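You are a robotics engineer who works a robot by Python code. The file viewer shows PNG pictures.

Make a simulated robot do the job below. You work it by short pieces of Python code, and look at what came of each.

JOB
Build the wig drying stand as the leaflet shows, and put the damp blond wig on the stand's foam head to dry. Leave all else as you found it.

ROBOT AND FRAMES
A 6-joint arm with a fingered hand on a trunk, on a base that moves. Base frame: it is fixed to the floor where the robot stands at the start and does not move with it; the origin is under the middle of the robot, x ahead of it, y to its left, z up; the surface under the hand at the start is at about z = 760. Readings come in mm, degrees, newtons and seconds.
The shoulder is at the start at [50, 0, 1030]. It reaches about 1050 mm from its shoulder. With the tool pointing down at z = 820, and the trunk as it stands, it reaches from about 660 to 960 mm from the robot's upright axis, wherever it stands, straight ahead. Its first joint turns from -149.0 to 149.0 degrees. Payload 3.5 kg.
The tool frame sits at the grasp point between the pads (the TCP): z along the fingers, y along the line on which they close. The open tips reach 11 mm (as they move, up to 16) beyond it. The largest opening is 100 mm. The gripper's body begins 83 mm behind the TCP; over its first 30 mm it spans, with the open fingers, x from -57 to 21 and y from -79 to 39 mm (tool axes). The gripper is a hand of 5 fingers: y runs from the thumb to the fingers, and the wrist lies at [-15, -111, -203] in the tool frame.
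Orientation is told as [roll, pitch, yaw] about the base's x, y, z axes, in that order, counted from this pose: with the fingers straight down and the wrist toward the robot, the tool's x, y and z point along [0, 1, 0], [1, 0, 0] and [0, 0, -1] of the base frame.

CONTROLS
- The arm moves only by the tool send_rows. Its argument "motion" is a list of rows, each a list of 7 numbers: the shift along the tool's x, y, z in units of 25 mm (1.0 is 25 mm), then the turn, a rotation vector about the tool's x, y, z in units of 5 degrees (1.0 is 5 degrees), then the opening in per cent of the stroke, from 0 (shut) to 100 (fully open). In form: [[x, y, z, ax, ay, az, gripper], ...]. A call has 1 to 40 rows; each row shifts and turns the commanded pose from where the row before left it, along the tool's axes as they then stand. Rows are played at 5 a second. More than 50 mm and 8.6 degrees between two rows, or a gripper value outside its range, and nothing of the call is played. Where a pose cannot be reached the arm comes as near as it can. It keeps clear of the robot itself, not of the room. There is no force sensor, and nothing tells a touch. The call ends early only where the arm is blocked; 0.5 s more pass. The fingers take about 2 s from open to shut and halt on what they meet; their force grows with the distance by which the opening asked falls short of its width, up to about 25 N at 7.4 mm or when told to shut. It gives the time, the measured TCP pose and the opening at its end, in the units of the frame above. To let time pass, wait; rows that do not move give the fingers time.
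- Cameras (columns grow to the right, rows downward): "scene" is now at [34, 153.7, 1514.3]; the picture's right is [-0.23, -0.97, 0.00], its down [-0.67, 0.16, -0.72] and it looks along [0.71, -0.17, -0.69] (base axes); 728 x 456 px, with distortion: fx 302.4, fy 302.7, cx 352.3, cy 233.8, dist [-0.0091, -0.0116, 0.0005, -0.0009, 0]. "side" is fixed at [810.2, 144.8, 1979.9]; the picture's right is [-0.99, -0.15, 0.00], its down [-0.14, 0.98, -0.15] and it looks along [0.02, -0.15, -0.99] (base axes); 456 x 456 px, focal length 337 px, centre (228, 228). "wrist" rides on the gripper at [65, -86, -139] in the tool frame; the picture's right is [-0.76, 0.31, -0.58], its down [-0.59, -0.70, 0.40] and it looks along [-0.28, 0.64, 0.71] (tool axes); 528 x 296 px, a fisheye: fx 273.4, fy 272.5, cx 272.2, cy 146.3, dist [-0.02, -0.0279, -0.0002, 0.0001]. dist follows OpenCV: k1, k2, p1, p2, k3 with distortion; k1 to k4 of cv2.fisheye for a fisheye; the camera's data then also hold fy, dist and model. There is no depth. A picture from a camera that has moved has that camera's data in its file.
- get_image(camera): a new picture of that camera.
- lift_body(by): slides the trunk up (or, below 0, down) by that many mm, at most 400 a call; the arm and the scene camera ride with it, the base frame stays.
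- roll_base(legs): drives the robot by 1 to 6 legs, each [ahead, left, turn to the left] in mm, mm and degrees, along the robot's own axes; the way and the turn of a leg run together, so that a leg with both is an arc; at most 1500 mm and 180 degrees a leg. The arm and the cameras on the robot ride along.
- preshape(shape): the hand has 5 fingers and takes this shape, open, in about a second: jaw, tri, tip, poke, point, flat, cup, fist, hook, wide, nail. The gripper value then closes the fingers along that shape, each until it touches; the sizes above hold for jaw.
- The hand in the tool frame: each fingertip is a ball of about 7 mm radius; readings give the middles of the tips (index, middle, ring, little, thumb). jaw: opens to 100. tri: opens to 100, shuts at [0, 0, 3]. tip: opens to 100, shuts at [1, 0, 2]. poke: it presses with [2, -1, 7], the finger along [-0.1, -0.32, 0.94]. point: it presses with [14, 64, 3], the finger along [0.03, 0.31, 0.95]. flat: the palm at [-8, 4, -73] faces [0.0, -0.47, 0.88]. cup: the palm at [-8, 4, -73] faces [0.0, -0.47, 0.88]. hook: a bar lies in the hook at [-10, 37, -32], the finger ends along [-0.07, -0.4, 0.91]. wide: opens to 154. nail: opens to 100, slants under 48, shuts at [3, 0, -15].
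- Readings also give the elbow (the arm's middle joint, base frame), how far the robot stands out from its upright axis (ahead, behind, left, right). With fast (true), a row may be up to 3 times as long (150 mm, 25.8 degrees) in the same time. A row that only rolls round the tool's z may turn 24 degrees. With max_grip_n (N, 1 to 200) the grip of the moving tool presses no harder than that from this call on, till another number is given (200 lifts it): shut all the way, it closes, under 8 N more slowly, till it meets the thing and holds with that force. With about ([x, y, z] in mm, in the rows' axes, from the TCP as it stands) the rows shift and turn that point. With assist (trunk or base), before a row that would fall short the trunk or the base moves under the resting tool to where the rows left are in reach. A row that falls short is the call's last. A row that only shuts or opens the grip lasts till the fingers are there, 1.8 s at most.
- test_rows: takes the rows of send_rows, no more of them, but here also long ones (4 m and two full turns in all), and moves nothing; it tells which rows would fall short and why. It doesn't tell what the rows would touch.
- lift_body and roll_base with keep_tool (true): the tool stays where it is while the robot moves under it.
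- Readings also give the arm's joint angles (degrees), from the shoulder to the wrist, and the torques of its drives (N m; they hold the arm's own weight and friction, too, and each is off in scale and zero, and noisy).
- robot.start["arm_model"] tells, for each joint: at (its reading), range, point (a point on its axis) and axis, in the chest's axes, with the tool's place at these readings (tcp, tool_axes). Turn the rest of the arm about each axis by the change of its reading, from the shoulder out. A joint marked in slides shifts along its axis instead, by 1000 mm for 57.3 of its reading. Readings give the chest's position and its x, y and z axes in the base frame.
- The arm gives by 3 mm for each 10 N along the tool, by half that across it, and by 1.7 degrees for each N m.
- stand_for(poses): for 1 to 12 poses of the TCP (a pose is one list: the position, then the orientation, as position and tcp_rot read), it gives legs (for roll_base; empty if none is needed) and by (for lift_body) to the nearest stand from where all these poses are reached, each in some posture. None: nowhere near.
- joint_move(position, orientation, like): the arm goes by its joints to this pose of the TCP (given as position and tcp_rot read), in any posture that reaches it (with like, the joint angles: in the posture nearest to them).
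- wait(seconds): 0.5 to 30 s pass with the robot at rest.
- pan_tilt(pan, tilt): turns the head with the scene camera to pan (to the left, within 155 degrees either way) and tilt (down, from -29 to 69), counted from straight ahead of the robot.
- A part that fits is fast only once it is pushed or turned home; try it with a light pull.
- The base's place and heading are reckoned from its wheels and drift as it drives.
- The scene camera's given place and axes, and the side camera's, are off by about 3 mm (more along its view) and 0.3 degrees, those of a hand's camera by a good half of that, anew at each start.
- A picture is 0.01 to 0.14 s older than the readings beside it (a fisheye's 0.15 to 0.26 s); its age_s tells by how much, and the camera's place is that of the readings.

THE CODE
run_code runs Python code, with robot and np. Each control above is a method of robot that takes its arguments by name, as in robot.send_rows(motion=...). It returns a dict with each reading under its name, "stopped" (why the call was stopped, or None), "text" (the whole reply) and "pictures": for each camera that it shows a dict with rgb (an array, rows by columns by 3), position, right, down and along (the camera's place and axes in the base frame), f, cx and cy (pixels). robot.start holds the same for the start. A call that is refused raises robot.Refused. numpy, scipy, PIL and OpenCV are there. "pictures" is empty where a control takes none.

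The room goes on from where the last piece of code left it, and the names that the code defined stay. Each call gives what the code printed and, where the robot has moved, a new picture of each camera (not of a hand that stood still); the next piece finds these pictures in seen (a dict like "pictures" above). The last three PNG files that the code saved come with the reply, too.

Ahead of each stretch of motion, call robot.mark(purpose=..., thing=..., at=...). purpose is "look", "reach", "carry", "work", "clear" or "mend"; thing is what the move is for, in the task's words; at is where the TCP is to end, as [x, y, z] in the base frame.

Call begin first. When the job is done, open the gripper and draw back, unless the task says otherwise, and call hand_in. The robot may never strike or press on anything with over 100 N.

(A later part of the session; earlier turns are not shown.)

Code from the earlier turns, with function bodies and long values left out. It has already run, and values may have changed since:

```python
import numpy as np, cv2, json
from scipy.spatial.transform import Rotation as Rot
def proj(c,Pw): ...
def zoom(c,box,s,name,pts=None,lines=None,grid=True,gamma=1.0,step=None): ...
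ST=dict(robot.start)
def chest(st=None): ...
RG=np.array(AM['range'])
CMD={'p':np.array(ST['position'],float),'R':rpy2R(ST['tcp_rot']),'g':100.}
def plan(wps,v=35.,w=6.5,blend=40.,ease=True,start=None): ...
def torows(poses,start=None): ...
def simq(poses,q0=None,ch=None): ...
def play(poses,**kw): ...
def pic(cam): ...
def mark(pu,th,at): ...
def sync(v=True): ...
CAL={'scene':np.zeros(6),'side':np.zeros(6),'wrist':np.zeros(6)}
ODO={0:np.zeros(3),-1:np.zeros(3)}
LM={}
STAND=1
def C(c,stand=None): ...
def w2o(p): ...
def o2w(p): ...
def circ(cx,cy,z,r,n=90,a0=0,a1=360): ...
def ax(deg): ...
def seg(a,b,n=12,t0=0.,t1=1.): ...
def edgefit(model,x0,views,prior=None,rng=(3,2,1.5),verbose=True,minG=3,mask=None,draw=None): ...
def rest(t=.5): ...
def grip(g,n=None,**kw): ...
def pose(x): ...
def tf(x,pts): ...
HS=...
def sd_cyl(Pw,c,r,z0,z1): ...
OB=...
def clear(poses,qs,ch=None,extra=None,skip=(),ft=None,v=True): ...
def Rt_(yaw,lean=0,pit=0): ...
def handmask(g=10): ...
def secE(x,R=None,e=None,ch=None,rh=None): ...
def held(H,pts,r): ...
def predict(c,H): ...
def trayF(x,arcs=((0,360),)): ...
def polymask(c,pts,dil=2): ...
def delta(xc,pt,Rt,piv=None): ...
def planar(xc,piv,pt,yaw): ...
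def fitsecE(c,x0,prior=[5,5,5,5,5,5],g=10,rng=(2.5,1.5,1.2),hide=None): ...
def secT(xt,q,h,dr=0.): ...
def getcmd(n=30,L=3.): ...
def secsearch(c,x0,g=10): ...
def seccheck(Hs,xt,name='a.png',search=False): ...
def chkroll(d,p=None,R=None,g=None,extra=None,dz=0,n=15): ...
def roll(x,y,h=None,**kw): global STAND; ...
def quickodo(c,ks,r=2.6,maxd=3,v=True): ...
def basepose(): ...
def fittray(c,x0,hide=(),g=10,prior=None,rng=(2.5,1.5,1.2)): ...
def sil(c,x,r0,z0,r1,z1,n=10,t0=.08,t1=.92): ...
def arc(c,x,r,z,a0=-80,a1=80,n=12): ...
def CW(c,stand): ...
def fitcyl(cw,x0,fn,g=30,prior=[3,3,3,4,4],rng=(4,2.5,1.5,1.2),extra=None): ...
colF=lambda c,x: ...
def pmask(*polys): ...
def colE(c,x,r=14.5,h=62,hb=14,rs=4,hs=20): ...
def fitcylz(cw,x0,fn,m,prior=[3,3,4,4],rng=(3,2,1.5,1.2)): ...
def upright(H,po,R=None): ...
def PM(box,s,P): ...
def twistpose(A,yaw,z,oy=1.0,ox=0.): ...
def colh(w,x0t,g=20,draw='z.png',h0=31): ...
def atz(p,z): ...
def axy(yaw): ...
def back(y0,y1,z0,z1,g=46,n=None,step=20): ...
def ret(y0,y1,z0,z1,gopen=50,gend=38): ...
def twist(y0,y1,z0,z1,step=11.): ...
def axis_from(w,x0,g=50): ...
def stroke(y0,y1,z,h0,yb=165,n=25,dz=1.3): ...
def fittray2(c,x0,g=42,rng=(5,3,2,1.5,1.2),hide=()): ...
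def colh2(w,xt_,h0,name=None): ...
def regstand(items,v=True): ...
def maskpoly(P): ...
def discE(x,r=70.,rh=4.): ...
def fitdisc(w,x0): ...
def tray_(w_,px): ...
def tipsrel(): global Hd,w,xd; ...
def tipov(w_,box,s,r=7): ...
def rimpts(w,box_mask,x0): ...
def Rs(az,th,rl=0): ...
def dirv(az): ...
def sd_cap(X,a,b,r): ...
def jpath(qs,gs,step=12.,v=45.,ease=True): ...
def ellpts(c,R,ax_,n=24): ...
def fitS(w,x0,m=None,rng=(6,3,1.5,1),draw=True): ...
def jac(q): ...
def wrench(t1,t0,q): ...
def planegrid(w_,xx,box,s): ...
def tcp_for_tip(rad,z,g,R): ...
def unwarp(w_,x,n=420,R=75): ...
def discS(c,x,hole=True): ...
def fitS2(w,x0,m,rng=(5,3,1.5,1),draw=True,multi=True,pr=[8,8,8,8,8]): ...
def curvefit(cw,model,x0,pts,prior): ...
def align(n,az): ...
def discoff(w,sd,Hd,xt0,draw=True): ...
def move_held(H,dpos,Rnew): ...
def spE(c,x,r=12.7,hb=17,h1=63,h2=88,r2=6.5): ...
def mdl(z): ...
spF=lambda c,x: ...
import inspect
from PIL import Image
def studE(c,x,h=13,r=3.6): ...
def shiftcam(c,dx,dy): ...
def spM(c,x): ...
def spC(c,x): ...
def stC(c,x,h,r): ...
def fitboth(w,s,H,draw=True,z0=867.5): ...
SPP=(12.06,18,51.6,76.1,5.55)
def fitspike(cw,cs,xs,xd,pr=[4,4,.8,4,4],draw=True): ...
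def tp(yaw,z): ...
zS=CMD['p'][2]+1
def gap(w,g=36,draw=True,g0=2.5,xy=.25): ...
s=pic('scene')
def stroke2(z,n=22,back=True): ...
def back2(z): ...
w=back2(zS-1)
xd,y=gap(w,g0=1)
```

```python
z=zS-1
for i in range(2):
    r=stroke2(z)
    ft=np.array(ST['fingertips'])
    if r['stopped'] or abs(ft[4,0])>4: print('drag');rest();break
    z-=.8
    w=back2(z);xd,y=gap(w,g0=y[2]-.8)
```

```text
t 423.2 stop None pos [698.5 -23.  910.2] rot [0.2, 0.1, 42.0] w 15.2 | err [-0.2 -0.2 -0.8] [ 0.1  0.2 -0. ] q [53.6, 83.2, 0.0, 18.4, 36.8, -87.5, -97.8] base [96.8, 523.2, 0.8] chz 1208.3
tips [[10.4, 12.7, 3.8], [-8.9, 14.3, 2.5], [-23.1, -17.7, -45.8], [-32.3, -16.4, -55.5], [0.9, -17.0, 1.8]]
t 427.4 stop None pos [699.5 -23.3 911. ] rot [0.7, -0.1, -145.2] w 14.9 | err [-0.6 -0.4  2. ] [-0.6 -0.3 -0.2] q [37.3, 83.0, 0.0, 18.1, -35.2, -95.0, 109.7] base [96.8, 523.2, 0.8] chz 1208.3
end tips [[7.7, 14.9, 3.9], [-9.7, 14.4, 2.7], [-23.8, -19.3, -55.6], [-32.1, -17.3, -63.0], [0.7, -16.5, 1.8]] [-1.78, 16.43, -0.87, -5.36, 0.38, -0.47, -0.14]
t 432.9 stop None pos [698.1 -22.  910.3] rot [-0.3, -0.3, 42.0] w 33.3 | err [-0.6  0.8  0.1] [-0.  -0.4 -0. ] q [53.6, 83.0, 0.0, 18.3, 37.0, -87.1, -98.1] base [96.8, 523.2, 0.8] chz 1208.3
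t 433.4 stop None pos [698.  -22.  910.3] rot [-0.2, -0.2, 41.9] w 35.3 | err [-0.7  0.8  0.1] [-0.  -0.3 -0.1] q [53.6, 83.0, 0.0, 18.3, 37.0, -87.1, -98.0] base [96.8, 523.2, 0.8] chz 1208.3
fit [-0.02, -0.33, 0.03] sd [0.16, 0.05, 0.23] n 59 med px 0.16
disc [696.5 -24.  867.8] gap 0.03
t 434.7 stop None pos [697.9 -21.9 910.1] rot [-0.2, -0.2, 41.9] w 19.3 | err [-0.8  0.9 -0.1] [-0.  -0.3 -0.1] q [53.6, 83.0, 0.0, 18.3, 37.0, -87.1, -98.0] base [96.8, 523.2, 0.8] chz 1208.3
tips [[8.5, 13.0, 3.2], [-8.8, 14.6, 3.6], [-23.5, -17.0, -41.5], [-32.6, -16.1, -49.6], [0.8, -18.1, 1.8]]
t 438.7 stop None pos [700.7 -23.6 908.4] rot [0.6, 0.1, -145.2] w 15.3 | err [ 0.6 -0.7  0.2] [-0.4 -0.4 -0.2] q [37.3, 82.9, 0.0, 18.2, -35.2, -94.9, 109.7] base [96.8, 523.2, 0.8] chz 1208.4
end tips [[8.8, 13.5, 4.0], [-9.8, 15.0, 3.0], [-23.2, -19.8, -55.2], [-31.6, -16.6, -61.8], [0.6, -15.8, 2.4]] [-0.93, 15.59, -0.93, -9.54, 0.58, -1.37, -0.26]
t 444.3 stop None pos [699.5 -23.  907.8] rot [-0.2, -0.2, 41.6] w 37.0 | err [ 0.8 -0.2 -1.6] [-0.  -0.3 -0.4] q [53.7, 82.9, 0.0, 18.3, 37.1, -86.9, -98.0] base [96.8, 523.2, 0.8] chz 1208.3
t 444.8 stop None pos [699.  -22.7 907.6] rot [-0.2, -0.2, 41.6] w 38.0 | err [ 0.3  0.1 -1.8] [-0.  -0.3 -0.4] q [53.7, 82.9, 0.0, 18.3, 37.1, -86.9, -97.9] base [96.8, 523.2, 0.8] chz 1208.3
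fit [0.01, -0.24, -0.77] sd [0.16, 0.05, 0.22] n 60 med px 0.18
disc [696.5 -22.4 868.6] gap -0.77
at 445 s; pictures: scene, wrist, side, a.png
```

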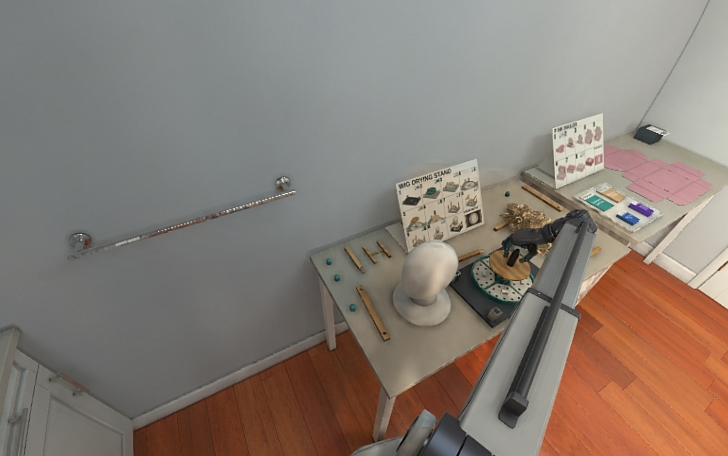

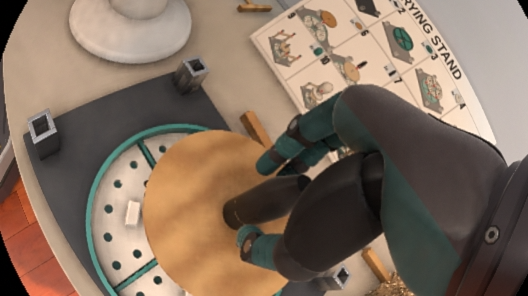

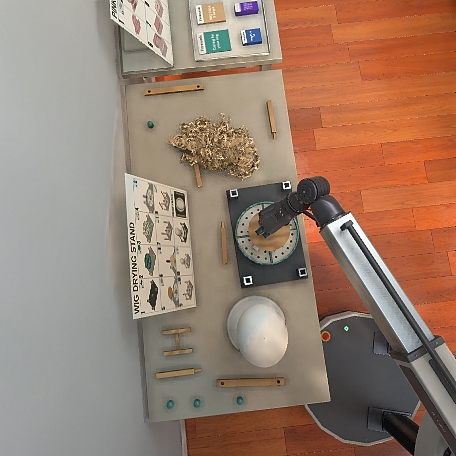

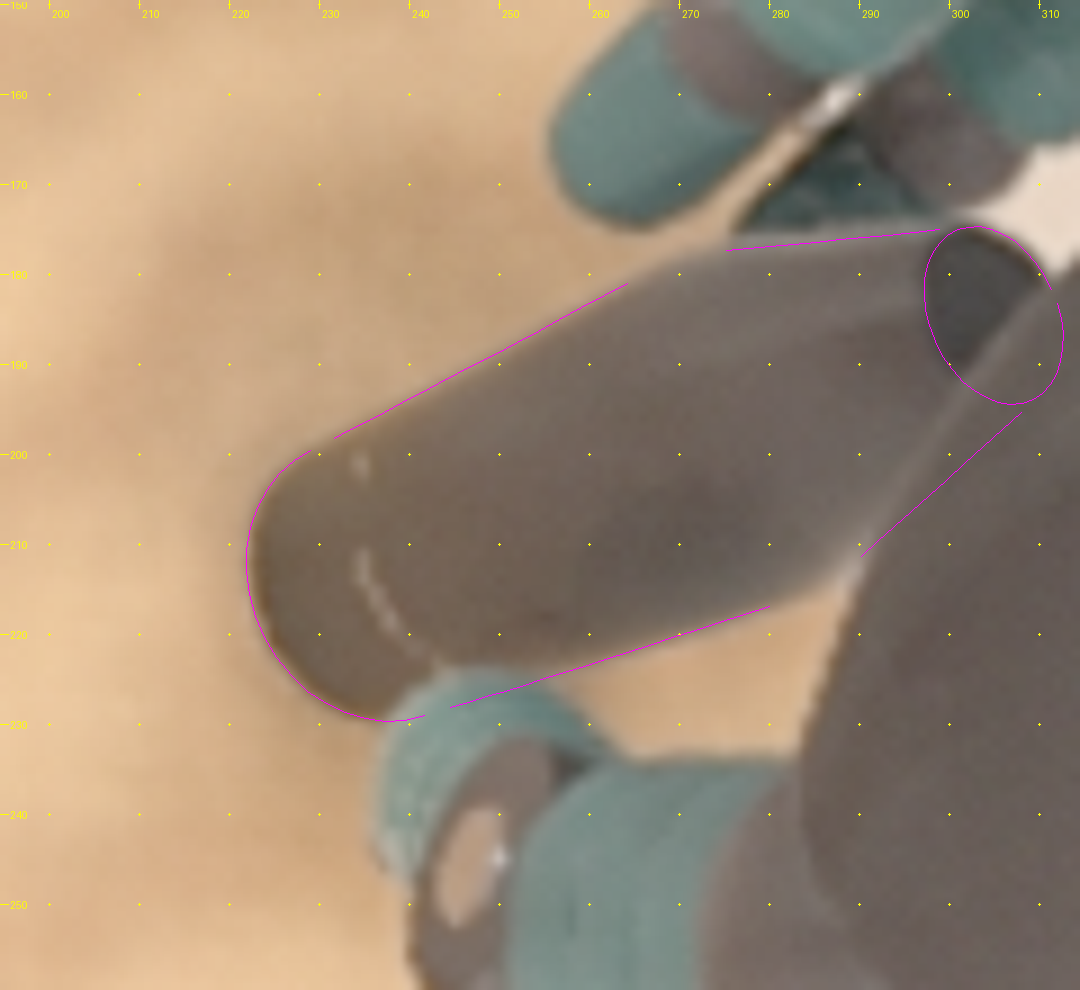

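```python
for i in range(3):
    r=stroke2(z)
    ft=np.array(ST['fingertips'])
    if r['stopped'] or abs(ft[4,0])>3.5: print('drag');rest();break
    z-=.65
    w=back2(z);xd,y=gap(w,g0=y[2]-.6)
```

```text
t 446.3 stop None pos [699.1 -22.5 907.6] rot [-0.2, -0.2, 41.6] w 20.9 | err [ 0.4  0.3 -1.8] [-0.  -0.3 -0.4] q [53.7, 82.9, 0.0, 18.3, 37.1, -86.9, -97.9] base [96.8, 523.2, 0.8] chz 1208.3
tips [[8.2, 16.2, 4.1], [-8.8, 17.9, 3.7], [-24.2, -15.8, -41.2], [-32.8, -16.3, -48.8], [-0.6, -20.2, 2.6]]
t 450.2 stop None pos [700.1 -23.6 906.8] rot [0.3, -0.1, -145.0] w 16.0 | err [ 0.  -0.7 -0.6] [-0.3 -0.1  0. ] q [37.3, 82.8, 0.0, 18.3, -35.2, -95.0, 109.4] base [96.8, 523.2, 0.8] chz 1208.3
end tips [[9.0, 12.9, 3.5], [-8.9, 16.2, 3.1], [-22.5, -18.6, -54.9], [-32.6, -16.4, -63.2], [1.0, -16.1, 2.4]] [-0.79, 17.94, -0.87, -9.28, 0.23, -1.2, -0.24]
t 455.7 stop None pos [698.7 -21.8 905.9] rot [-0.1, -0.2, 41.5] w 37.1 | err [ 0.   1.  -2.8] [ 0.1 -0.2 -0.5] q [53.6, 82.7, 0.0, 18.2, 37.0, -86.6, -97.9] base [96.8, 523.2, 0.8] chz 1208.3
t 456.2 stop None pos [698.7 -21.9 905.9] rot [-0.2, -0.1, 41.4] w 37.7 | err [ 0.   0.9 -2.8] [-0.1 -0.2 -0.6] q [53.6, 82.7, 0.0, 18.2, 37.0, -86.6, -97.8] base [96.8, 523.2, 0.8] chz 1208.3
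fit [-0.01, -0.27, -1.11] sd [0.15, 0.04, 0.21] n 59 med px 0.14
disc [696.5 -23.7 868.3] gap -1.11
t 457.5 stop None pos [699.4 -21.8 904.8] rot [-0.1, -0.2, 42.0] w 18.9 | err [ 0.7  1.  -3.9] [ 0.1 -0.2 -0. ] q [53.6, 82.8, 0.0, 18.3, 37.1, -86.9, -98.1] base [96.8, 523.2, 0.8] chz 1208.3
tips [[8.8, 13.6, 4.8], [-9.3, 15.6, 4.1], [-23.3, -17.0, -41.2], [-32.7, -15.6, -49.2], [0.1, -20.0, 2.7]]
t 461.5 stop None pos [697.5 -21.6 904.7] rot [0.4, 0.0, -145.3] w 10.5 | err [-2.6  1.3 -2. ] [-0.3 -0.2 -0.3] q [37.3, 82.6, 0.0, 18.2, -35.0, -95.0, 109.7] base [96.8, 523.2, 0.8] chz 1208.4
end tips [[10.4, 12.5, 3.7], [-5.6, 14.0, 4.4], [-22.6, -19.4, -54.4], [-31.6, -16.5, -61.1], [2.0, -17.0, 2.0]] [-2.73, 18.35, -0.89, -2.01, 0.64, 0.39, -0.04]
t 467.1 stop None pos [698.6 -21.5 904.8] rot [0.0, 0.1, 41.8] w 35.7 | err [-0.1  1.3 -3.3] [-0.1  0.1 -0.2] q [53.5, 82.8, 0.0, 18.3, 36.8, -86.9, -98.0] base [96.8, 523.2, 0.8] chz 1208.3
t 467.6 stop None pos [698.4 -21.2 904.8] rot [0.1, 0.1, 41.8] w 34.6 | err [-0.3  1.6 -3.3] [ 0.   0.1 -0.2] q [53.5, 82.8, 0.0, 18.3, 36.8, -86.9, -97.8] base [96.8, 523.2, 0.8] chz 1208.3
fit [0.07, -0.32, -2.12] sd [0.16, 0.04, 0.25] n 60 med px 0.19
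disc [696.7 -23.4 867.5] gap -2.12
t 468.9 stop None pos [698.2 -21.6 904.7] rot [0.1, 0.1, 41.8] w 19.1 | err [-0.5  1.2 -3.4] [ 0.   0.1 -0.2] q [53.5, 82.8, 0.0, 18.3, 36.8, -86.9, -97.8] base [96.8, 523.2, 0.8] chz 1208.3
tips [[8.1, 12.5, 3.4], [-8.2, 13.8, 3.9], [-23.6, -16.9, -42.9], [-33.3, -16.7, -50.7], [0.2, -19.1, 4.0]]
t 473.0 stop None pos [698.5 -22.9 905.1] rot [0.6, -0.1, -145.4] w 12.6 | err [-1.6  0.  -1. ] [-0.5 -0.3 -0.4] q [37.3, 82.6, 0.0, 18.2, -35.1, -94.9, 110.1] base [96.8, 523.2, 0.8] chz 1208.3
end tips [[9.4, 12.8, 4.6], [-8.5, 13.2, 4.4], [-23.3, -18.7, -55.0], [-32.0, -17.9, -63.6], [1.2, -16.8, 2.2]] [-3.9, 16.56, -0.87, -4.27, 0.91, -0.28, -0.2]
t 478.5 stop None pos [699.3 -21.  903.4] rot [-0.1, 0.0, 41.9] w 32.8 | err [ 0.6  1.8 -4. ] [-0.1 -0.1 -0.1] q [53.5, 82.6, 0.0, 18.3, 36.9, -86.8, -98.0] base [96.8, 523.2, 0.8] chz 1208.3
t 479.0 stop None pos [699.4 -21.1 903.3] rot [0.0, -0.1, 41.8] w 35.5 | err [ 0.7  1.7 -4.1] [ 0.1 -0.1 -0.2] q [53.5, 82.6, 0.0, 18.3, 36.9, -86.8, -97.9] base [96.8, 523.2, 0.8] chz 1208.3
fit [0.15, -0.6, -2.49] sd [0.17, 0.05, 0.26] n 57 med px 0.24
disc [696.4 -23.5 868.8] gap -2.49
at 479 s; pictures: scene, wrist, side, a.png
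```

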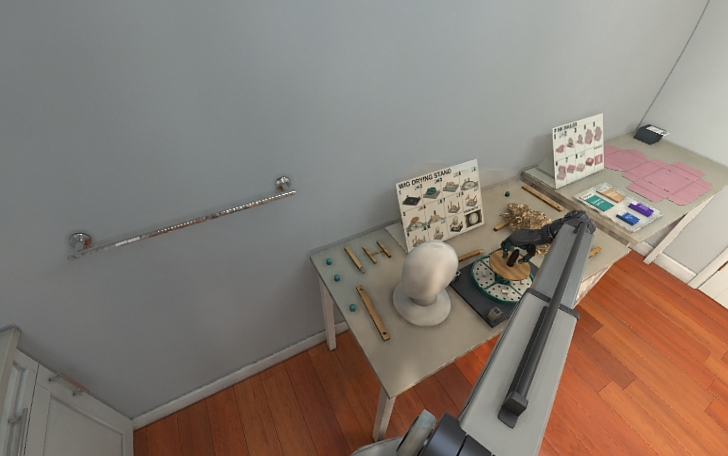

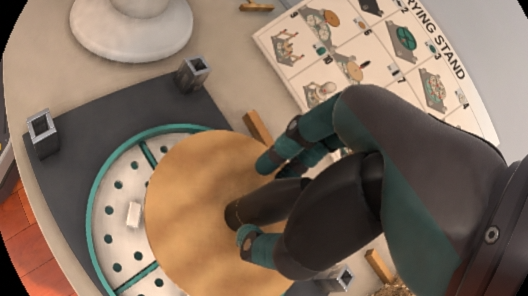

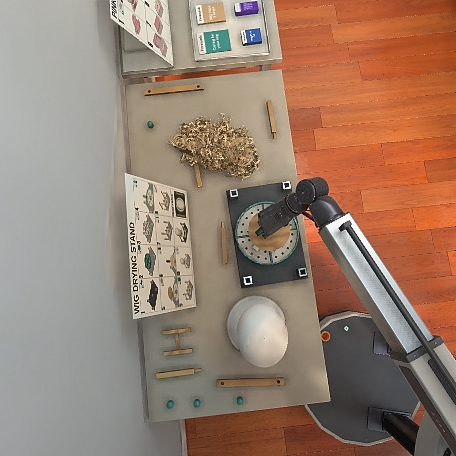

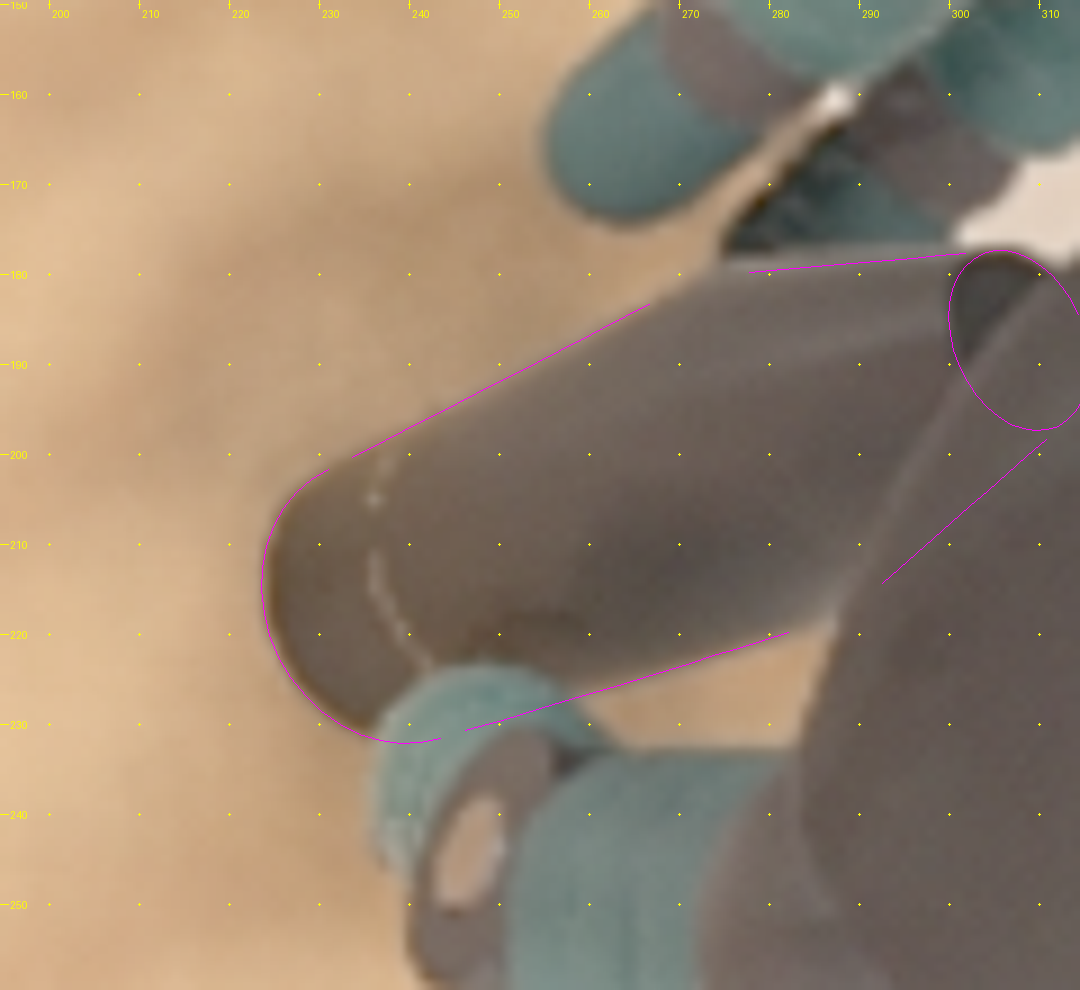

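```python
sync()
z=CMD['p'][2]+.5
for i in range(3):
    r=stroke2(z)
    ft=np.array(ST['fingertips'])
    if r['stopped'] or abs(ft[4,0])>3.5: print('drag');rest();break
    z-=.3
    w=back2(z);g_=y[2];xd,y=gap(w,g0=y[2]-.5)
    if y[2]>g_-.1:break
```

```text
cmd [698.3 -20.5 903. ] [-0.  -0.1 41.7] shift [-0.4  2.2 -4.4] meas-cmd [ 1.1 -0.6  0.3] [0.1 0.  0.1]
t 480.3 stop None pos [699.7 -20.8 903.1] rot [0.1, -0.1, 41.8] w 21.1 | err [ 1.4 -0.3  0.1] [0.1 0.1 0.1] q [53.5, 82.6, 0.0, 18.3, 36.9, -86.7, -97.9] base [96.8, 523.2, 0.8] chz 1208.3
tips [[8.9, 12.9, 2.6], [-9.0, 14.8, 4.2], [-22.9, -16.7, -41.0], [-33.5, -14.8, -48.8], [0.1, -20.2, 2.7]]
t 484.4 stop None pos [700.9 -25.  901.7] rot [0.2, 0.1, -144.6] w 9.8 | err [ 0.8 -2.1  0.2] [-0.1 -0.2  0.4] q [37.4, 82.5, 0.0, 18.3, -35.1, -94.5, 109.0] base [96.8, 523.2, 0.8] chz 1208.3
end tips [[9.5, 9.2, 2.8], [-4.7, 15.2, 4.3], [-22.4, -20.5, -55.1], [-32.3, -16.6, -62.8], [-6.6, -16.6, 2.3]] [-2.49, 17.75, -0.83, -8.07, 0.65, -1.26, -0.08]
drag
t 484.9 stop None pos [700.7 -24.7 901.9] rot [0.2, 0.0, -144.4] w 10.7 | err [ 0.6 -1.8  0.4] [-0.2 -0.1  0.6] q [37.4, 82.5, 0.0, 18.3, -35.1, -94.4, 108.9] base [96.8, 523.2, 0.8] chz 1208.3
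at 485 s; pictures: scene, wrist, side
```

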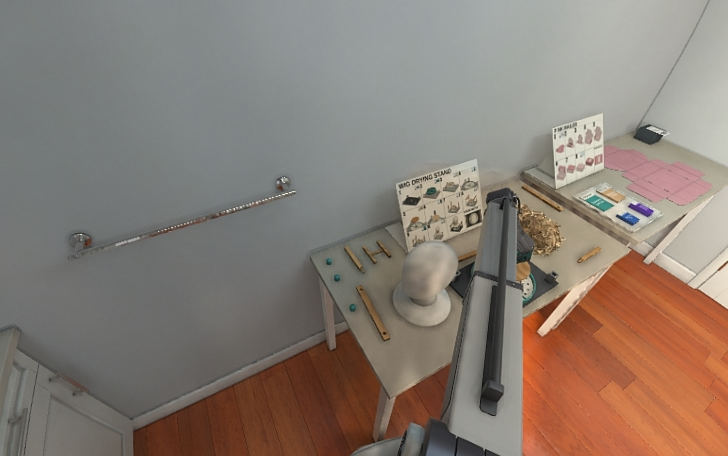

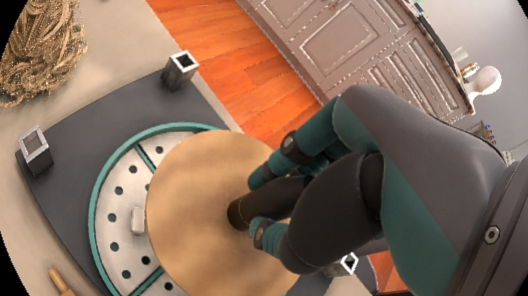

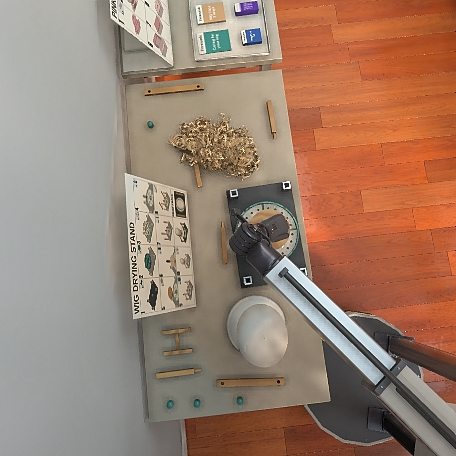

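```python
z=CMD['p'][2]
mark('work','black spike',tp(-145,z)[0])
ps=[(*tp(-145,z),30),(*tp(-145,z),40),(*tp(-142,z),42),(*tp(-132,z),42),(*tp(-120,z),42),(*tp(-108,z),40),(*tp(-98,z),38),(*tp(-95,z),36)]
r=play(ps,fast=True)
grip(0,25)
ps=[(*tp(y_,z-.3),0) for y_ in (-98,-104,-111,-118,-125,-132,-139,-143,-145)]
r=play(ps);print(ST['fingertips'],ST['joint torques'])
```

```text
t 488.0 stop None pos [700.6 -21.6 902.2] rot [-0.2, 0.2, -95.1] w 34.9 | err [0.7 0.7 0.7] [ 0.2  0.2 -0.1] q [39.2, 81.6, 0.0, 13.2, -34.1, -64.1, 67.3] base [96.8, 523.2, 0.8] chz 1208.3
t 489.3 stop None pos [700.2 -21.9 902. ] rot [-0.2, 0.2, -95.4] w 17.6 | err [0.3 0.4 0.5] [ 0.2  0.2 -0.4] q [39.2, 81.6, 0.0, 13.2, -34.1, -64.1, 67.5] base [96.8, 523.2, 0.8] chz 1208.3
tips [[9.0, 13.9, 3.5], [-8.7, 15.2, 4.4], [-23.4, -17.6, -42.7], [-33.3, -16.4, -50.8], [0.5, -16.8, 2.8]]
t 491.6 stop None pos [700.  -24.  901.2] rot [0.1, 0.0, -144.4] w 12.0 | err [-0.1 -1.1 -0. ] [-0.1 -0.1  0.6] q [37.3, 82.5, 0.0, 18.3, -35.1, -94.6, 108.9] base [96.7, 523.2, 0.8] chz 1208.3
[[9.1, 13.5, 3.3], [-7.5, 15.6, 5.2], [-22.7, -19.9, -55.1], [-31.7, -16.5, -63.4], [-6.7, -15.6, 2.4]] [-0.67, 19.36, -0.86, -5.72, -0.11, -0.84, 0.12]
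at 492 s; pictures: scene, wrist, side
```

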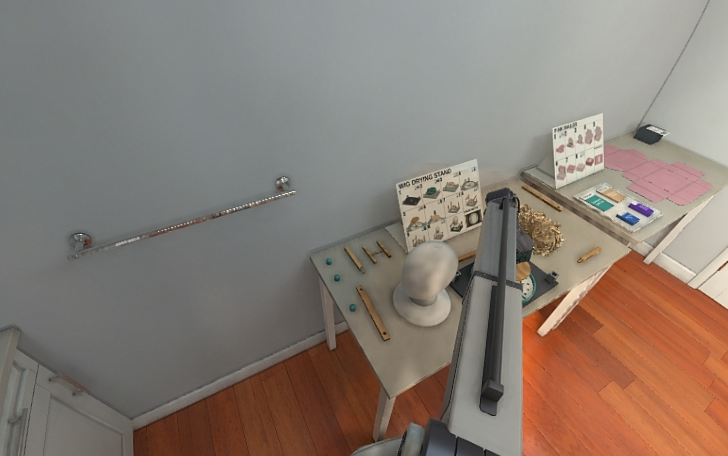

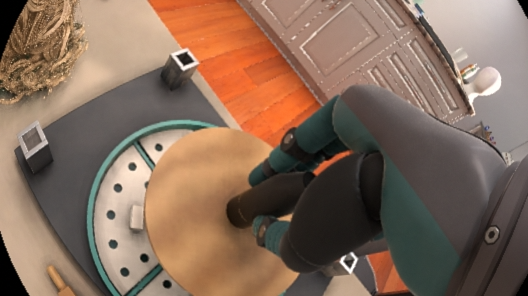

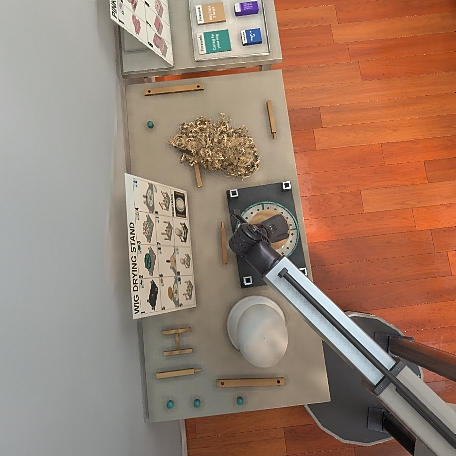

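```python
print({k:np.round(v,1).tolist() for k,v in LM.items()})
print(HS); print(RG); print(chest()); print(ODO,CAL)
print(ST['trunk travel left (down, up)'],ST['stands out'])
print(robot.start['arm_model'])
```

```text
{'cFL': [755.4, 167.9, 774.7], 'cFR': [859.8, -174.5, 774.8], 'cNR': [630.9, -244.8, 774.7], 'col': [887.8, -123.3, 819.8], 'disc': [949.2, 382.6, 779.6], 'kFL': [740.1, 139.6, 817.0], 'kFR': [830.0, -157.3, 816.9], 'kNL': [557.5, 83.7, 817.0], 'kNR': [648.4, -213.0, 817.0], 'rAf': [776.1, 493.2, 772.0], 'rAn': [588.5, 460.7, 772.0], 's1i0': [1129.4, -244.4, 766.4], 's1i4': [1111.1, -266.2, 766.4], 's1m0': [1130.1, -217.8, 766.4], 's1m4': [1084.9, -271.1, 766.4], 's1o0': [1126.1, -194.2, 766.3], 's1o1': [1101.7, -205.2, 766.4], 's1o2': [1081.7, -223.1, 766.4], 's1o3': [1067.9, -245.6, 766.4], 's1o4': [1061.0, -271.2, 766.4], 's3i0': [468.2, 480.9, 766.4], 's3i4': [454.2, 456.1, 766.4], 's3m0': [492.8, 490.9, 766.4], 's3m4': [458.6, 430.3, 766.4], 's3o0': [516.5, 495.2, 766.4], 's3o1': [514.8, 468.7, 766.4], 's3o2': [505.4, 443.9, 766.4], 's3o3': [489.1, 423.0, 766.4], 's3o4': [467.2, 407.7, 766.4]}
[(10, 28, -72, 14), (-10, 28, -72, 14), (-28, 26, -74, 14), (-45, 20, -80, 14), (-18, -15, -100, 38), (-15, -45, -120, 36), (-15, -72, -151, 37), (-15, -111, -203, 50), (3, -55, -70, 22), (66, -86, -139, 19), (35, -92, -160, 20)]
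[[-147.  147.]
 [  38.  138.]
 [   0.    0.]
 [   0.   19.]
 [-164.  164.]
 [-115.  115.]
 [-172.  172.]]
(array([  93.9,  522.2, 1208.3]), array([[ 1., -0., -0.],
       [ 0.,  1., -0.],
       [ 0.,  0.,  1.]]))
{0: array([0., 0., 0.]), -1: array([0., 0., 0.]), 1: array([ 2.7, -2.4, -0.2]), 2: array([ 2.8, -9.7, -0.6]), 3: array([ -4. , -15. ,  -1.1])} {'scene': array([-0.5,  1.5, -2.1,  0.2,  0.2,  0.2]), 'side': array([ 0.5,  0.9,  1.5,  0.1, -0.2, -0.2]), 'wrist': array([-0.6, -0.9,  1.7,  0.1,  0. ,  0.2])}
[-704.0, 6.0] [742.0, 324.0, 310.0, 597.0]
{'at': [-43.93, 107.1, 0.0, 9.0, -25.09, -79.65, 42.39], 'range': [[-147.0, 147.0], [38.0, 138.0], [0.0, 0.0], [0.0, 19.0], [-164.0, 164.0], [-115.0, 115.0], [-172.0, 172.0]], 'point': [[50.8, -1.4, -129.7], [50.9, -1.6, 0.3], [298.8, 236.9, 106.3], [420.7, 354.3, 158.4], [420.7, 354.3, 158.4], [489.6, 420.6, 187.9], [528.7, 420.7, 135.9]], 'axis': [[-0.0008, 0.0016, -1.0], [0.6938, -0.7201, -0.0017], [0.0, 0.0, 0.0], [0.6886, 0.6627, 0.2945], [0.6886, 0.6627, 0.2945], [0.5389, -0.7393, 0.4037], [0.6011, 0.0017, -0.7992]], 'slides': [False, False, False, True, False, False, False], 'tcp': [600.6, 436.0, -15.1], 'tool_axes': [[-0.0001, 1.0, 0.0021], [1.0, 0.0001, -0.0009], [-0.0009, 0.0021, -1.0]]}
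at 492 s; pictures: none, as the robot has not moved
```

```python
AM=robot.start['arm_model'];AXS=np.array(AM['axis']);AT=np.array(AM['at']);WC=np.array([-15.,-111,-203])
def aik(p,R,ch=None):
    """both wrist branches; returns list of (q, margin)"""
    c,Rc=ch or chest();pl=Rc.T@(p+R@WC-c)-np.array(AM['point'][1]);d=np.linalg.norm(pl)
    q=AT.copy();q[0]=-np.degrees(np.arctan2(pl[1],pl[0]));q[1]=90+np.degrees(np.arcsin(pl[2]/d));q[3]=9+(d-637)*.0573
    rv=lambda i,a:Rot.from_rotvec(AXS[i]*np.radians(a)).as_matrix()
    A=rv(0,q[0]-AT[0])@rv(1,q[1]-AT[1]);T0=np.array(AM['tool_axes']).T
    a5=AXS[4];a6=rv(4,-AT[4])@AXS[5];Z=rv(4,-AT[4])@rv(5,-AT[5])@rv(6,-AT[6])@T0
    M=A.T@Rc.T@R@Z.T;B=np.array([np.cross(a6,a5),a6,a5]).T
    e=Rot.from_matrix(B.T@M@B).as_euler('ZYZ',degrees=True);out=[]
    for e_ in (e,[e[0]+180,-e[1],e[2]+180]):
        qq=q.copy();qq[4:]=(np.array(e_)+180)%360-180
        mg=np.minimum(qq-RG[:,0],RG[:,1]-qq);mg[2]=99;mg[3]*=10
        out.append((qq,mg.min()))
    return out
print(aik(CMD['p'],CMD['R']),ST['joint angles'])
SK={k:np.array(LM['k'+k]) for k in ('FL','FR','NL','NR')}
u_=(SK['FL']-SK['NL']+SK['FR']-SK['NR']);UA=np.degrees(np.arctan2(u_[1],u_[0]));print(UA)
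def Rpost(az,al,up=-1):
    """tool z toward az, al below horizontal; up=-1: tool +x down"""
    z=np.array([np.cos(np.radians(az))*np.cos(np.radians(al)),np.sin(np.radians(az))*np.cos(np.radians(al)),-np.sin(np.radians(al))])
    y=np.array([-np.sin(np.radians(az)),np.cos(np.radians(az)),0])*(-up);return np.array([np.cross(y,z),y,z]).T
import matplotlib;matplotlib.use('Agg');import matplotlib.pyplot as plt
xs_=np.arange(-300,401,35);ys_=np.arange(-700,701,35)
fig,ax=plt.subplots(4,4,figsize=(13,16))
for i,k in enumerate(SK):
    for j in range(4):
        R=Rpost(UA+90*j,22);p=atz(SK[k],900);Mg=np.zeros((len(ys_),len(xs_)))
        for a,yy in enumerate(ys_):
            for b,xx in enumerate(xs_):
                Mg[a,b]=max(m for q,m in aik(p,R,(np.array([xx,yy,1208.]),np.eye(3))))
        ax[i,j].imshow(np.clip(Mg,-1,20),origin='lower',extent=(-317,417,-717,717),vmin=-1,vmax=20);ax[i,j].set_title('%s az %d'%(k,UA+90*j));ax[i,j].plot([97,160],[523,-430],'r+')
plt.tight_layout();plt.savefig('a.png',dpi=70)
```

```text
[(array([ 37.2,  82.5,   0. ,  18.2, 145. ,  94.9, -70.4]), np.float64(7.74991255332921)), (array([ 37.2,  82.5,   0. ,  18.2, -35. , -94.9, 109.6]), np.float64(7.74991255332921))] [37.3, 82.5, 0.0, 18.3, -35.1, -94.6, 108.9]
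17.021893769157625
Traceback (most recent call last):
  File "code211", line 23, in <module>
    import matplotlib;matplotlib.use('Agg');import matplotlib.pyplot as plt
    ^^^^^^^^^^^^^^^^^
ModuleNotFoundError: No module named 'matplotlib'
at 492 s; pictures: none, as the robot has not moved
```

```python
from PIL import ImageDraw
def reachmap(p,R,cz=1208.):
    return np.array([[max(m for q,m in aik(p,R,(np.array([xx,yy,cz]),np.eye(3)))) for xx in xs_] for yy in ys_])
def drawmaps(items,name='a.png',nc=4,s=7):
    Wd,Hh=len(ys_)*s+10,len(xs_)*s+24;im=Image.new('RGB',(Wd*nc,Hh*(-(-len(items)//nc))),(30,30,30));d=ImageDraw.Draw(im)
    for n,(t,Mg) in enumerate(items):
        ox,oy=(n%nc)*Wd+5,(n//nc)*Hh+18;d.text((ox,oy-14),t,fill=(255,255,255))
        for a in range(len(ys_)):
            for b in range(len(xs_)):
                m=Mg[a,b];col=(60,60,60) if m<0 else (200,120,0) if m<5 else (200,200,0) if m<12 else (0,190,0)
                X=ox+(len(ys_)-1-a)*s;Y=oy+(len(xs_)-1-b)*s;d.rectangle([X,Y,X+s-1,Y+s-1],fill=col)
        for xx,yy in [(97,523),(0,0),(160,-430)]:
            X=ox+(ys_[-1]-yy)/35*s+s/2;Y=oy+(xs_[-1]-xx)/35*s+s/2;d.line([X-4,Y,X+4,Y],fill=(255,0,255));d.line([X,Y-4,X,Y+4],fill=(255,0,255))
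    im.save(name)
items=[]
for k in SK:
    for j in range(4):items.append(('%s az %d'%(k,UA+90*j),reachmap(atz(SK[k],900),Rpost(UA+90*j,22))))
drawmaps(items)
POST={'A':((994,508),(871,473)),'B':((853,70),(838,-57)),'C':((955,-175),(1004,-293)),'D':((752,-540),(722,-415))}
items=[]
for k,(a,b) in POST.items():
    a,b=np.array(a,float),np.array(b,float);e=(a-b)/np.linalg.norm(a-b);yaw=np.degrees(np.arctan2(e[1],e[0]))-90
    items.append(('post %s yaw %d'%(k,yaw),reachmap(np.r_[b+e*20,773],Rt_(yaw,22),1100.)))
drawmaps(items,'b.png')
```

```text
Traceback (most recent call last):
  File "code212", line 17, in <module>
    for j in range(4):items.append(('%s az %d'%(k,UA+90*j),reachmap(atz(SK[k],900),Rpost(UA+90*j,22))))
                                                           ~~~~~~~~^^^^^^^^^^^^^^^^^^^^^^^^^^^^^^^^^^
  File "code212", line 3, in reachmap
    return np.array([[max(m for q,m in aik(p,R,(np.array([xx,yy,cz]),np.eye(3)))) for xx in xs_] for yy in ys_])
                                                                                                           ^^^
NameError: name 'ys_' is not defined
at 492 s; pictures: none, as the robot has not moved
```

```python
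xs_=np.arange(-300,401,35);ys_=np.arange(-700,701,35)
items=[]
for k in SK:
    for j in range(4):items.append(('%s az %d'%(k,UA+90*j),reachmap(atz(SK[k],900),Rpost(UA+90*j,22))))
drawmaps(items)
POST={'A':((994,508),(871,473)),'B':((853,70),(838,-57)),'C':((955,-175),(1004,-293)),'D':((752,-540),(722,-415))}
items=[]
for k,(a,b) in POST.items():
    a,b=np.array(a,float),np.array(b,float);e=(a-b)/np.linalg.norm(a-b);yaw=np.degrees(np.arctan2(e[1],e[0]))-90
    items.append(('post %s yaw %d'%(k,yaw),reachmap(np.r_[b+e*20,773],Rt_(yaw,22),1208.)))
drawmaps(items,'b.png')
```

```text
at 492 s; pictures: a.png, b.png
```

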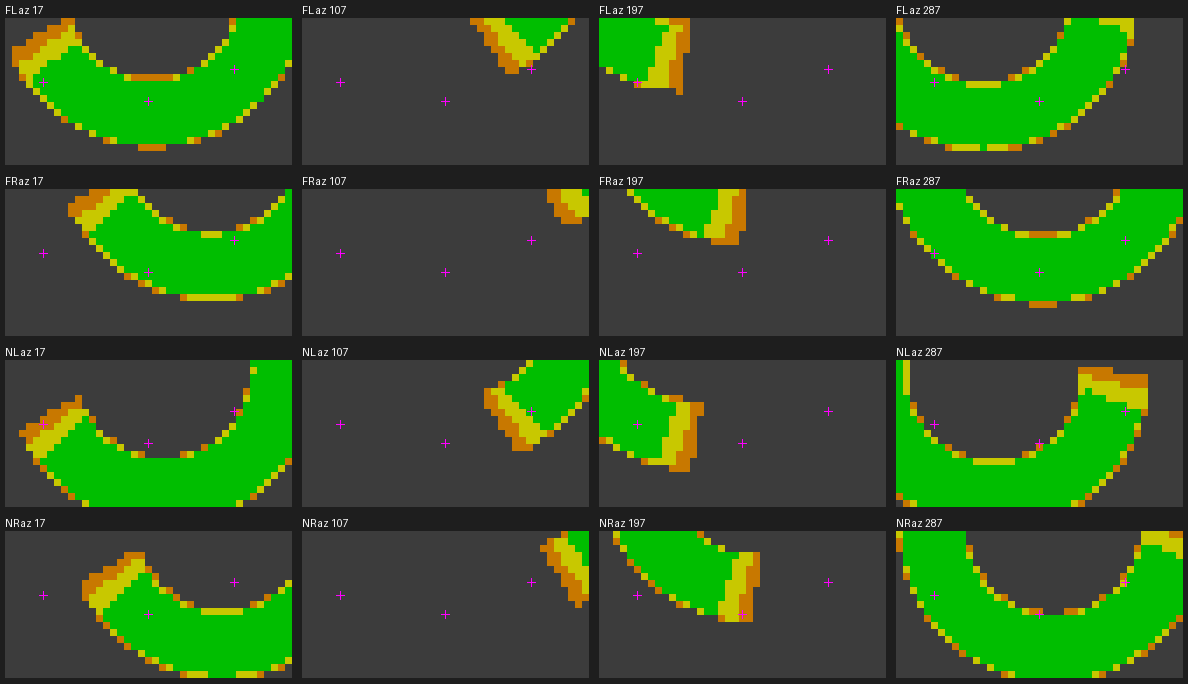

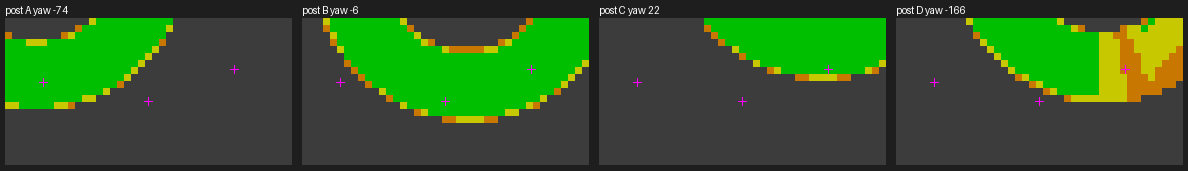

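```python
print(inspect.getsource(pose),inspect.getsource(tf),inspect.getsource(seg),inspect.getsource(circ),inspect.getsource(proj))
PW,PL,TR,TL=16.,128.,5.,24.
def boxE(c,p,R,lo,hi,n=10,only=None,t=(.1,.9),silonly=False):
    """visible edges of a box with corners lo,hi in the frame (p,R)"""
    l=R.T@(np.array(c['position'])-p);B=np.array([lo,hi],float);E=[]
    vis=lambda k,s:(l[k]>B[1,k]) if s else (l[k]<B[0,k])
    for k in range(3):
        a,b=[(k+1)%3,(k+2)%3]
        for sa in (0,1):
            for sb in (0,1):
                v1,v2=vis(a,sa),vis(b,sb)
                if not(v1 or v2) or (silonly and v1 and v2):continue
                P=np.zeros((2,3));P[:,k]=B[:,k];P[:,a]=B[sa,a];P[:,b]=B[sb,b]
                nn=n if np.isscalar(n) else n[k]
                E.append(((k,sa,sb),p+(P[0]+np.linspace(*t,nn)[:,None]*(P[1]-P[0]))@R.T))
    return E
def boxK(p,R,lo,hi,keys,n,t=(.1,.9)):
    B=np.array([lo,hi],float);E=[]
    for k,sa,sb in keys:
        a,b=[(k+1)%3,(k+2)%3];P=np.zeros((2,3));P[:,k]=B[:,k];P[:,a]=B[sa,a];P[:,b]=B[sb,b]
        E.append(p+(P[0]+np.linspace(*t,n[k])[:,None]*(P[1]-P[0]))@R.T)
    return E
def lie(y,w=None):
    """lying post: y=(x,y of the square end, heading of square->tenon, table z)"""
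    w=w or PW;e=dirv(y[2]);R=np.array([[0,0,1.],np.cross(e,[0,0,1.]),e]).T;return np.array([y[0],y[1],y[3]+w/2]),R
def postL(c,p,R,w=None,L=None,tl=None):
    w=w or PW;L=L or PL;tl=tl or TL
    x=np.r_[p,Rot.from_matrix(R).as_euler('xyz',degrees=True)]
    return [e for k,e in boxE(c,p,R,[-w/2,-w/2,0],[w/2,w/2,L],t=(0,1))]+sil(c,x,TR,L,TR,L+tl,5,0,1)+[tf(x,circ(0,0,L+tl,TR,16))]
s=pic('scene');d=pic('side');cs=C(s);cd=C(d)
yA=[994,523,196,761.5]
zoom(cd,(148,355,208,390),16,'a.png',lines=postL(cd,*lie(yA)),grid=False)
zoom(cs,(335,235,375,280),18,'b.png',lines=postL(cs,*lie(yA)),grid=False)
```

```text
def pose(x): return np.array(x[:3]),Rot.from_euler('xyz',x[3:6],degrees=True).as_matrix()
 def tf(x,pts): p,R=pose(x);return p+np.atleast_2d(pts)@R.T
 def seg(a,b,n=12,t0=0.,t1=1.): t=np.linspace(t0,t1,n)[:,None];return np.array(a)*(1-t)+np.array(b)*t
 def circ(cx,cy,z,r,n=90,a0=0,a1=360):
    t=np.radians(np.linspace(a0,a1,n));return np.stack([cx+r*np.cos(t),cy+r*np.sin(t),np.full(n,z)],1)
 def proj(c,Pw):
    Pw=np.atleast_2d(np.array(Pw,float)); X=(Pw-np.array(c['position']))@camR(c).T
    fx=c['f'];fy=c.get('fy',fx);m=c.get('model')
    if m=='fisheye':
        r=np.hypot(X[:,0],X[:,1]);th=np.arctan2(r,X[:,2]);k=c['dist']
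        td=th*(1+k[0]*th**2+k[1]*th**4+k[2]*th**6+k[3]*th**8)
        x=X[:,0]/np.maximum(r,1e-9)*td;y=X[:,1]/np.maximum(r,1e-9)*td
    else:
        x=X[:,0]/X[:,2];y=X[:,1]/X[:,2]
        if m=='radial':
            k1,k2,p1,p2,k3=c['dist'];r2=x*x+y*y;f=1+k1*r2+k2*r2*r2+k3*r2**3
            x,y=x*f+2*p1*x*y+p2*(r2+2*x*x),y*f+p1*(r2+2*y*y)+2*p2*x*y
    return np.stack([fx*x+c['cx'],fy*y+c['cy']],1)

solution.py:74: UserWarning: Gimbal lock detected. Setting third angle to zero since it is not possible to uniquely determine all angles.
at 492 s; pictures: a.png, b.png
```

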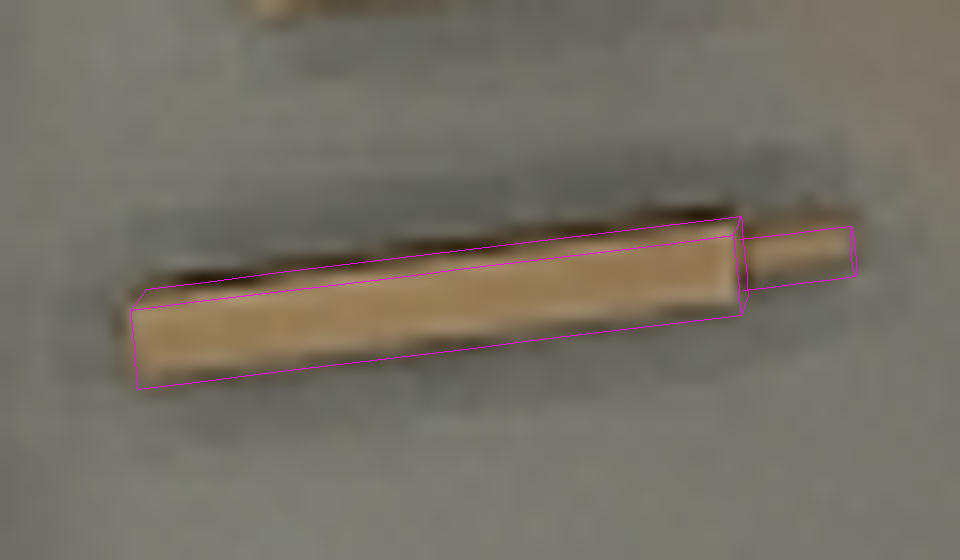

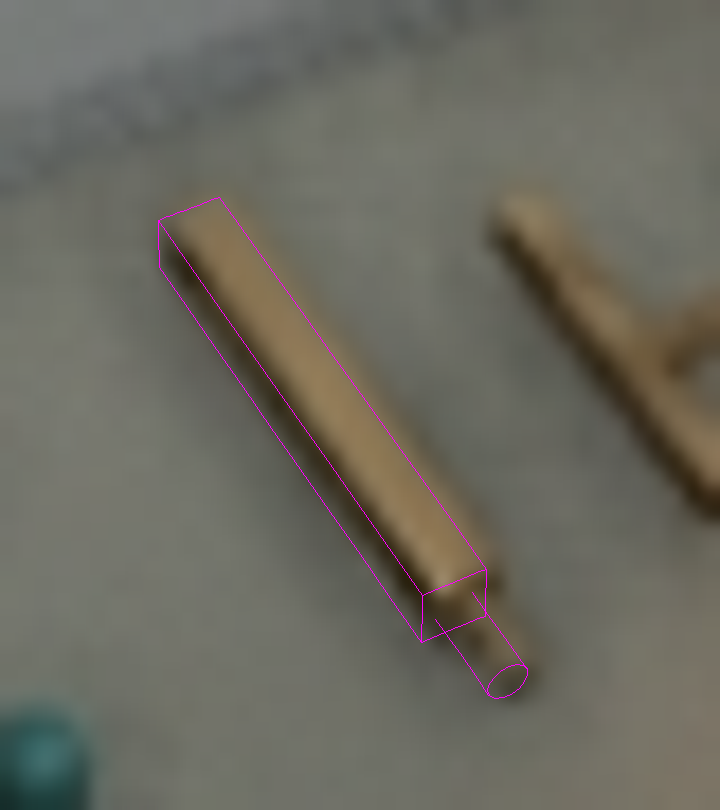

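```python
AXW=o2w([699.2,-22.8,0])[:2];print(AXW)
OB.pop('stud',None)
OB['spike']=lambda X:sd_cyl(X,AXW,12.5,865,942)
def sock(k): return w2o(SK[k])
UO=UA-ODO[STAND][2];print(UO)
for k,az in (('FL',0),('NR',270)):
  for al in (20,25):
    for z in (889,930):
        R=Rpost(UO+az,al);p=atz(sock(k),z);sol=aik(p,R);print(k,al,z,[(q.round(0).tolist(),round(m)) for q,m in sol])
        clear([(p,R,10)],[sol[1][0]])
yA=[995,521.5,196,761.5]
pA,RA=lie(yA);Rg=Rt_(yA[2]+90,22);pg=atz(pA+RA[:,2]*112,774);sol=aik(pg,Rg);print(pg,[(q.round(0).tolist(),round(m)) for q,m in sol]);b=clear([(pg,Rg,40)],[sol[1][0]])
```

```text
[694.8 -37.8]
18.160594401078217
FL 20 889 [([50.0, 71.0, 0.0, 15.0, -111.0, 100.0, -10.0], 15), ([50.0, 71.0, 0.0, 15.0, 69.0, -100.0, 170.0], 2)]
clear {'head': (43, 0, 16), 'disc': (3, 0, 9), 'spike': (44, 0, 7)}
FL 20 930 [([50.0, 74.0, 0.0, 14.0, -110.0, 101.0, -8.0], 14), ([50.0, 74.0, 0.0, 14.0, 70.0, -101.0, 172.0], 0)]
clear {'head': (38, 0, 16), 'disc': (34, 0, 9)}
FL 25 889 [([50.0, 73.0, 0.0, 15.0, -114.0, 99.0, -7.0], 16), ([50.0, 73.0, 0.0, 15.0, 66.0, -99.0, 173.0], -1)]
clear {'head': (41, 0, 16), 'disc': (11, 0, 9), 'spike': (44, 0, 7)}
FL 25 930 [([50.0, 76.0, 0.0, 14.0, -114.0, 100.0, -4.0], 15), ([50.0, 76.0, 0.0, 14.0, 66.0, -100.0, 176.0], -4)]
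clear {'head': (38, 0, 16)}
NR 20 889 [([60.0, 71.0, 0.0, 13.0, -86.0, 25.0, 0.0], 33), ([60.0, 71.0, 0.0, 13.0, 94.0, -25.0, -180.0], -8)]
clear {'disc': (38, 0, 0)}
NR 20 930 [([60.0, 74.0, 0.0, 13.0, -93.0, 25.0, 8.0], 36), ([60.0, 74.0, 0.0, 13.0, 87.0, -25.0, -172.0], 0)]
clear {}
NR 25 889 [([60.0, 72.0, 0.0, 14.0, -98.0, 26.0, 15.0], 34), ([60.0, 72.0, 0.0, 14.0, 82.0, -26.0, -165.0], 7)]
clear {'disc': (44, 0, 0)}
NR 25 930 [([60.0, 75.0, 0.0, 13.0, -105.0, 26.0, 22.0], 37), ([60.0, 75.0, 0.0, 13.0, 75.0, -26.0, -158.0], 14)]
clear {}
[887.3 490.6 774. ] [([-4.0, 68.0, 0.0, 11.0, 135.0, 49.0, -69.0], 29), ([-4.0, 68.0, 0.0, 11.0, -45.0, -49.0, 111.0], 30)]
clear {'table': (3, 0, 11), 'postA': (9, 0, 11), 'trestle': (18, 0, 17)}
at 492 s; pictures: none, as the robot has not moved
```

```python
sync(False)
p0=CMD['p'].copy();R0_=CMD['R'].copy()
ph=atz(pg,822)
W=[(atz(p0,975),Rt_(-140),44),([830,150,1010],Rt_(-115,4),44),([885,400,985],Rt_(-85,14),42),(atz(pg,880)+[0,-8,0],Rg,40),(ph,Rg,40)]
ps=[(p0,R0_,30),(p0,R0_,44),(p0,R0_,44)]+plan(W,start=(p0,R0_,44),v=40,w=8,blend=60)
qs,e=simq(ps);print(len(ps),e.max());b=clear(ps,qs)
t=robot.test_rows(motion=torows(ps));print(t['text'][:60])
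```

```text
24 1.637884482239034e-11
clear {'postA': (39, 23, 11), 'disc': (23, 2, 12), 'spike': (2, 0, 12)}
every row is in reach
fingertips at the last pose, as now be
at 492 s; pictures: scene, wrist, side
```

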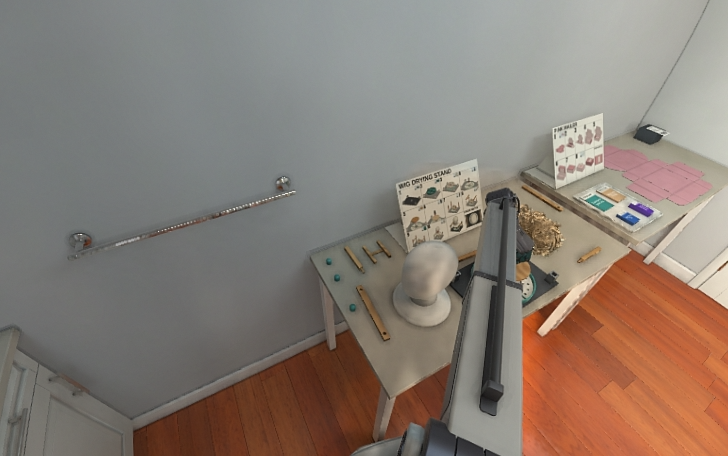

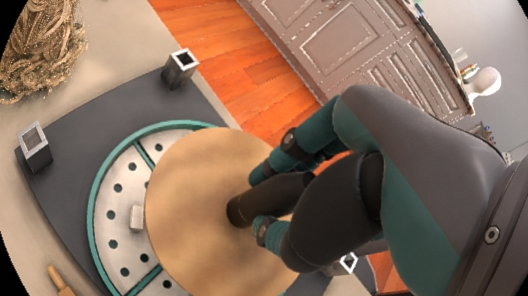

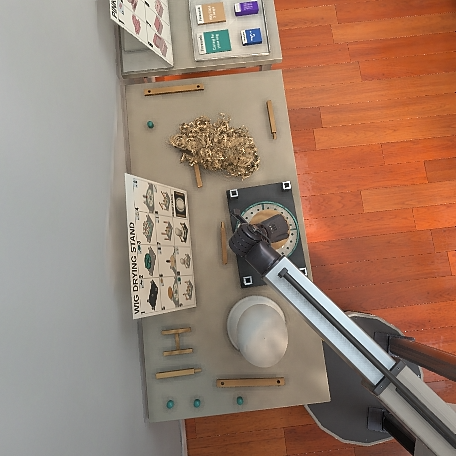

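```python
mark('clear','black spike',atz(p0,975));r=play(ps[:3])
mark('reach','post',pg);r=play(ps[3:])
rest();w=pic('wrist');cw=C(w)
zoom(cw,(40,130,320,296),4,'a.png',lines=postL(cw,*lie(yA)),grid=False)
zoom(cw,(40,130,320,296),4,'b.png',grid=True)
```

```text
t 493.5 stop None pos [700.5 -22.7 901.6] rot [0.0, 0.2, -145.2] w 43.6 | err [0.3 0.5 1.1] [ 0.1 -0.2 -0.1] q [37.3, 82.5, 0.0, 18.4, -34.8, -95.0, 109.5] base [96.8, 523.2, 0.8] chz 1208.3
t 498.9 stop None pos [886.1 488.1 818.5] rot [22.0, -0.1, -74.1] w 40.7 | err [-1.2 -2.5 -3.5] [-0.1 -0.  -0.1] q [-3.3, 71.6, 0.0, 10.3, -42.7, -51.1, 107.3] base [96.8, 523.2, 0.8] chz 1210.1
t 499.4 stop None pos [885.8 488.1 818.9] rot [22.0, -0.1, -74.1] w 40.7 | err [-1.5 -2.5 -3.1] [-0.1 -0.  -0.1] q [-3.3, 71.7, 0.0, 10.3, -42.7, -51.1, 107.2] base [96.8, 523.2, 0.8] chz 1210.1
at 499 s; pictures: scene, wrist, side, a.png, b.png
```

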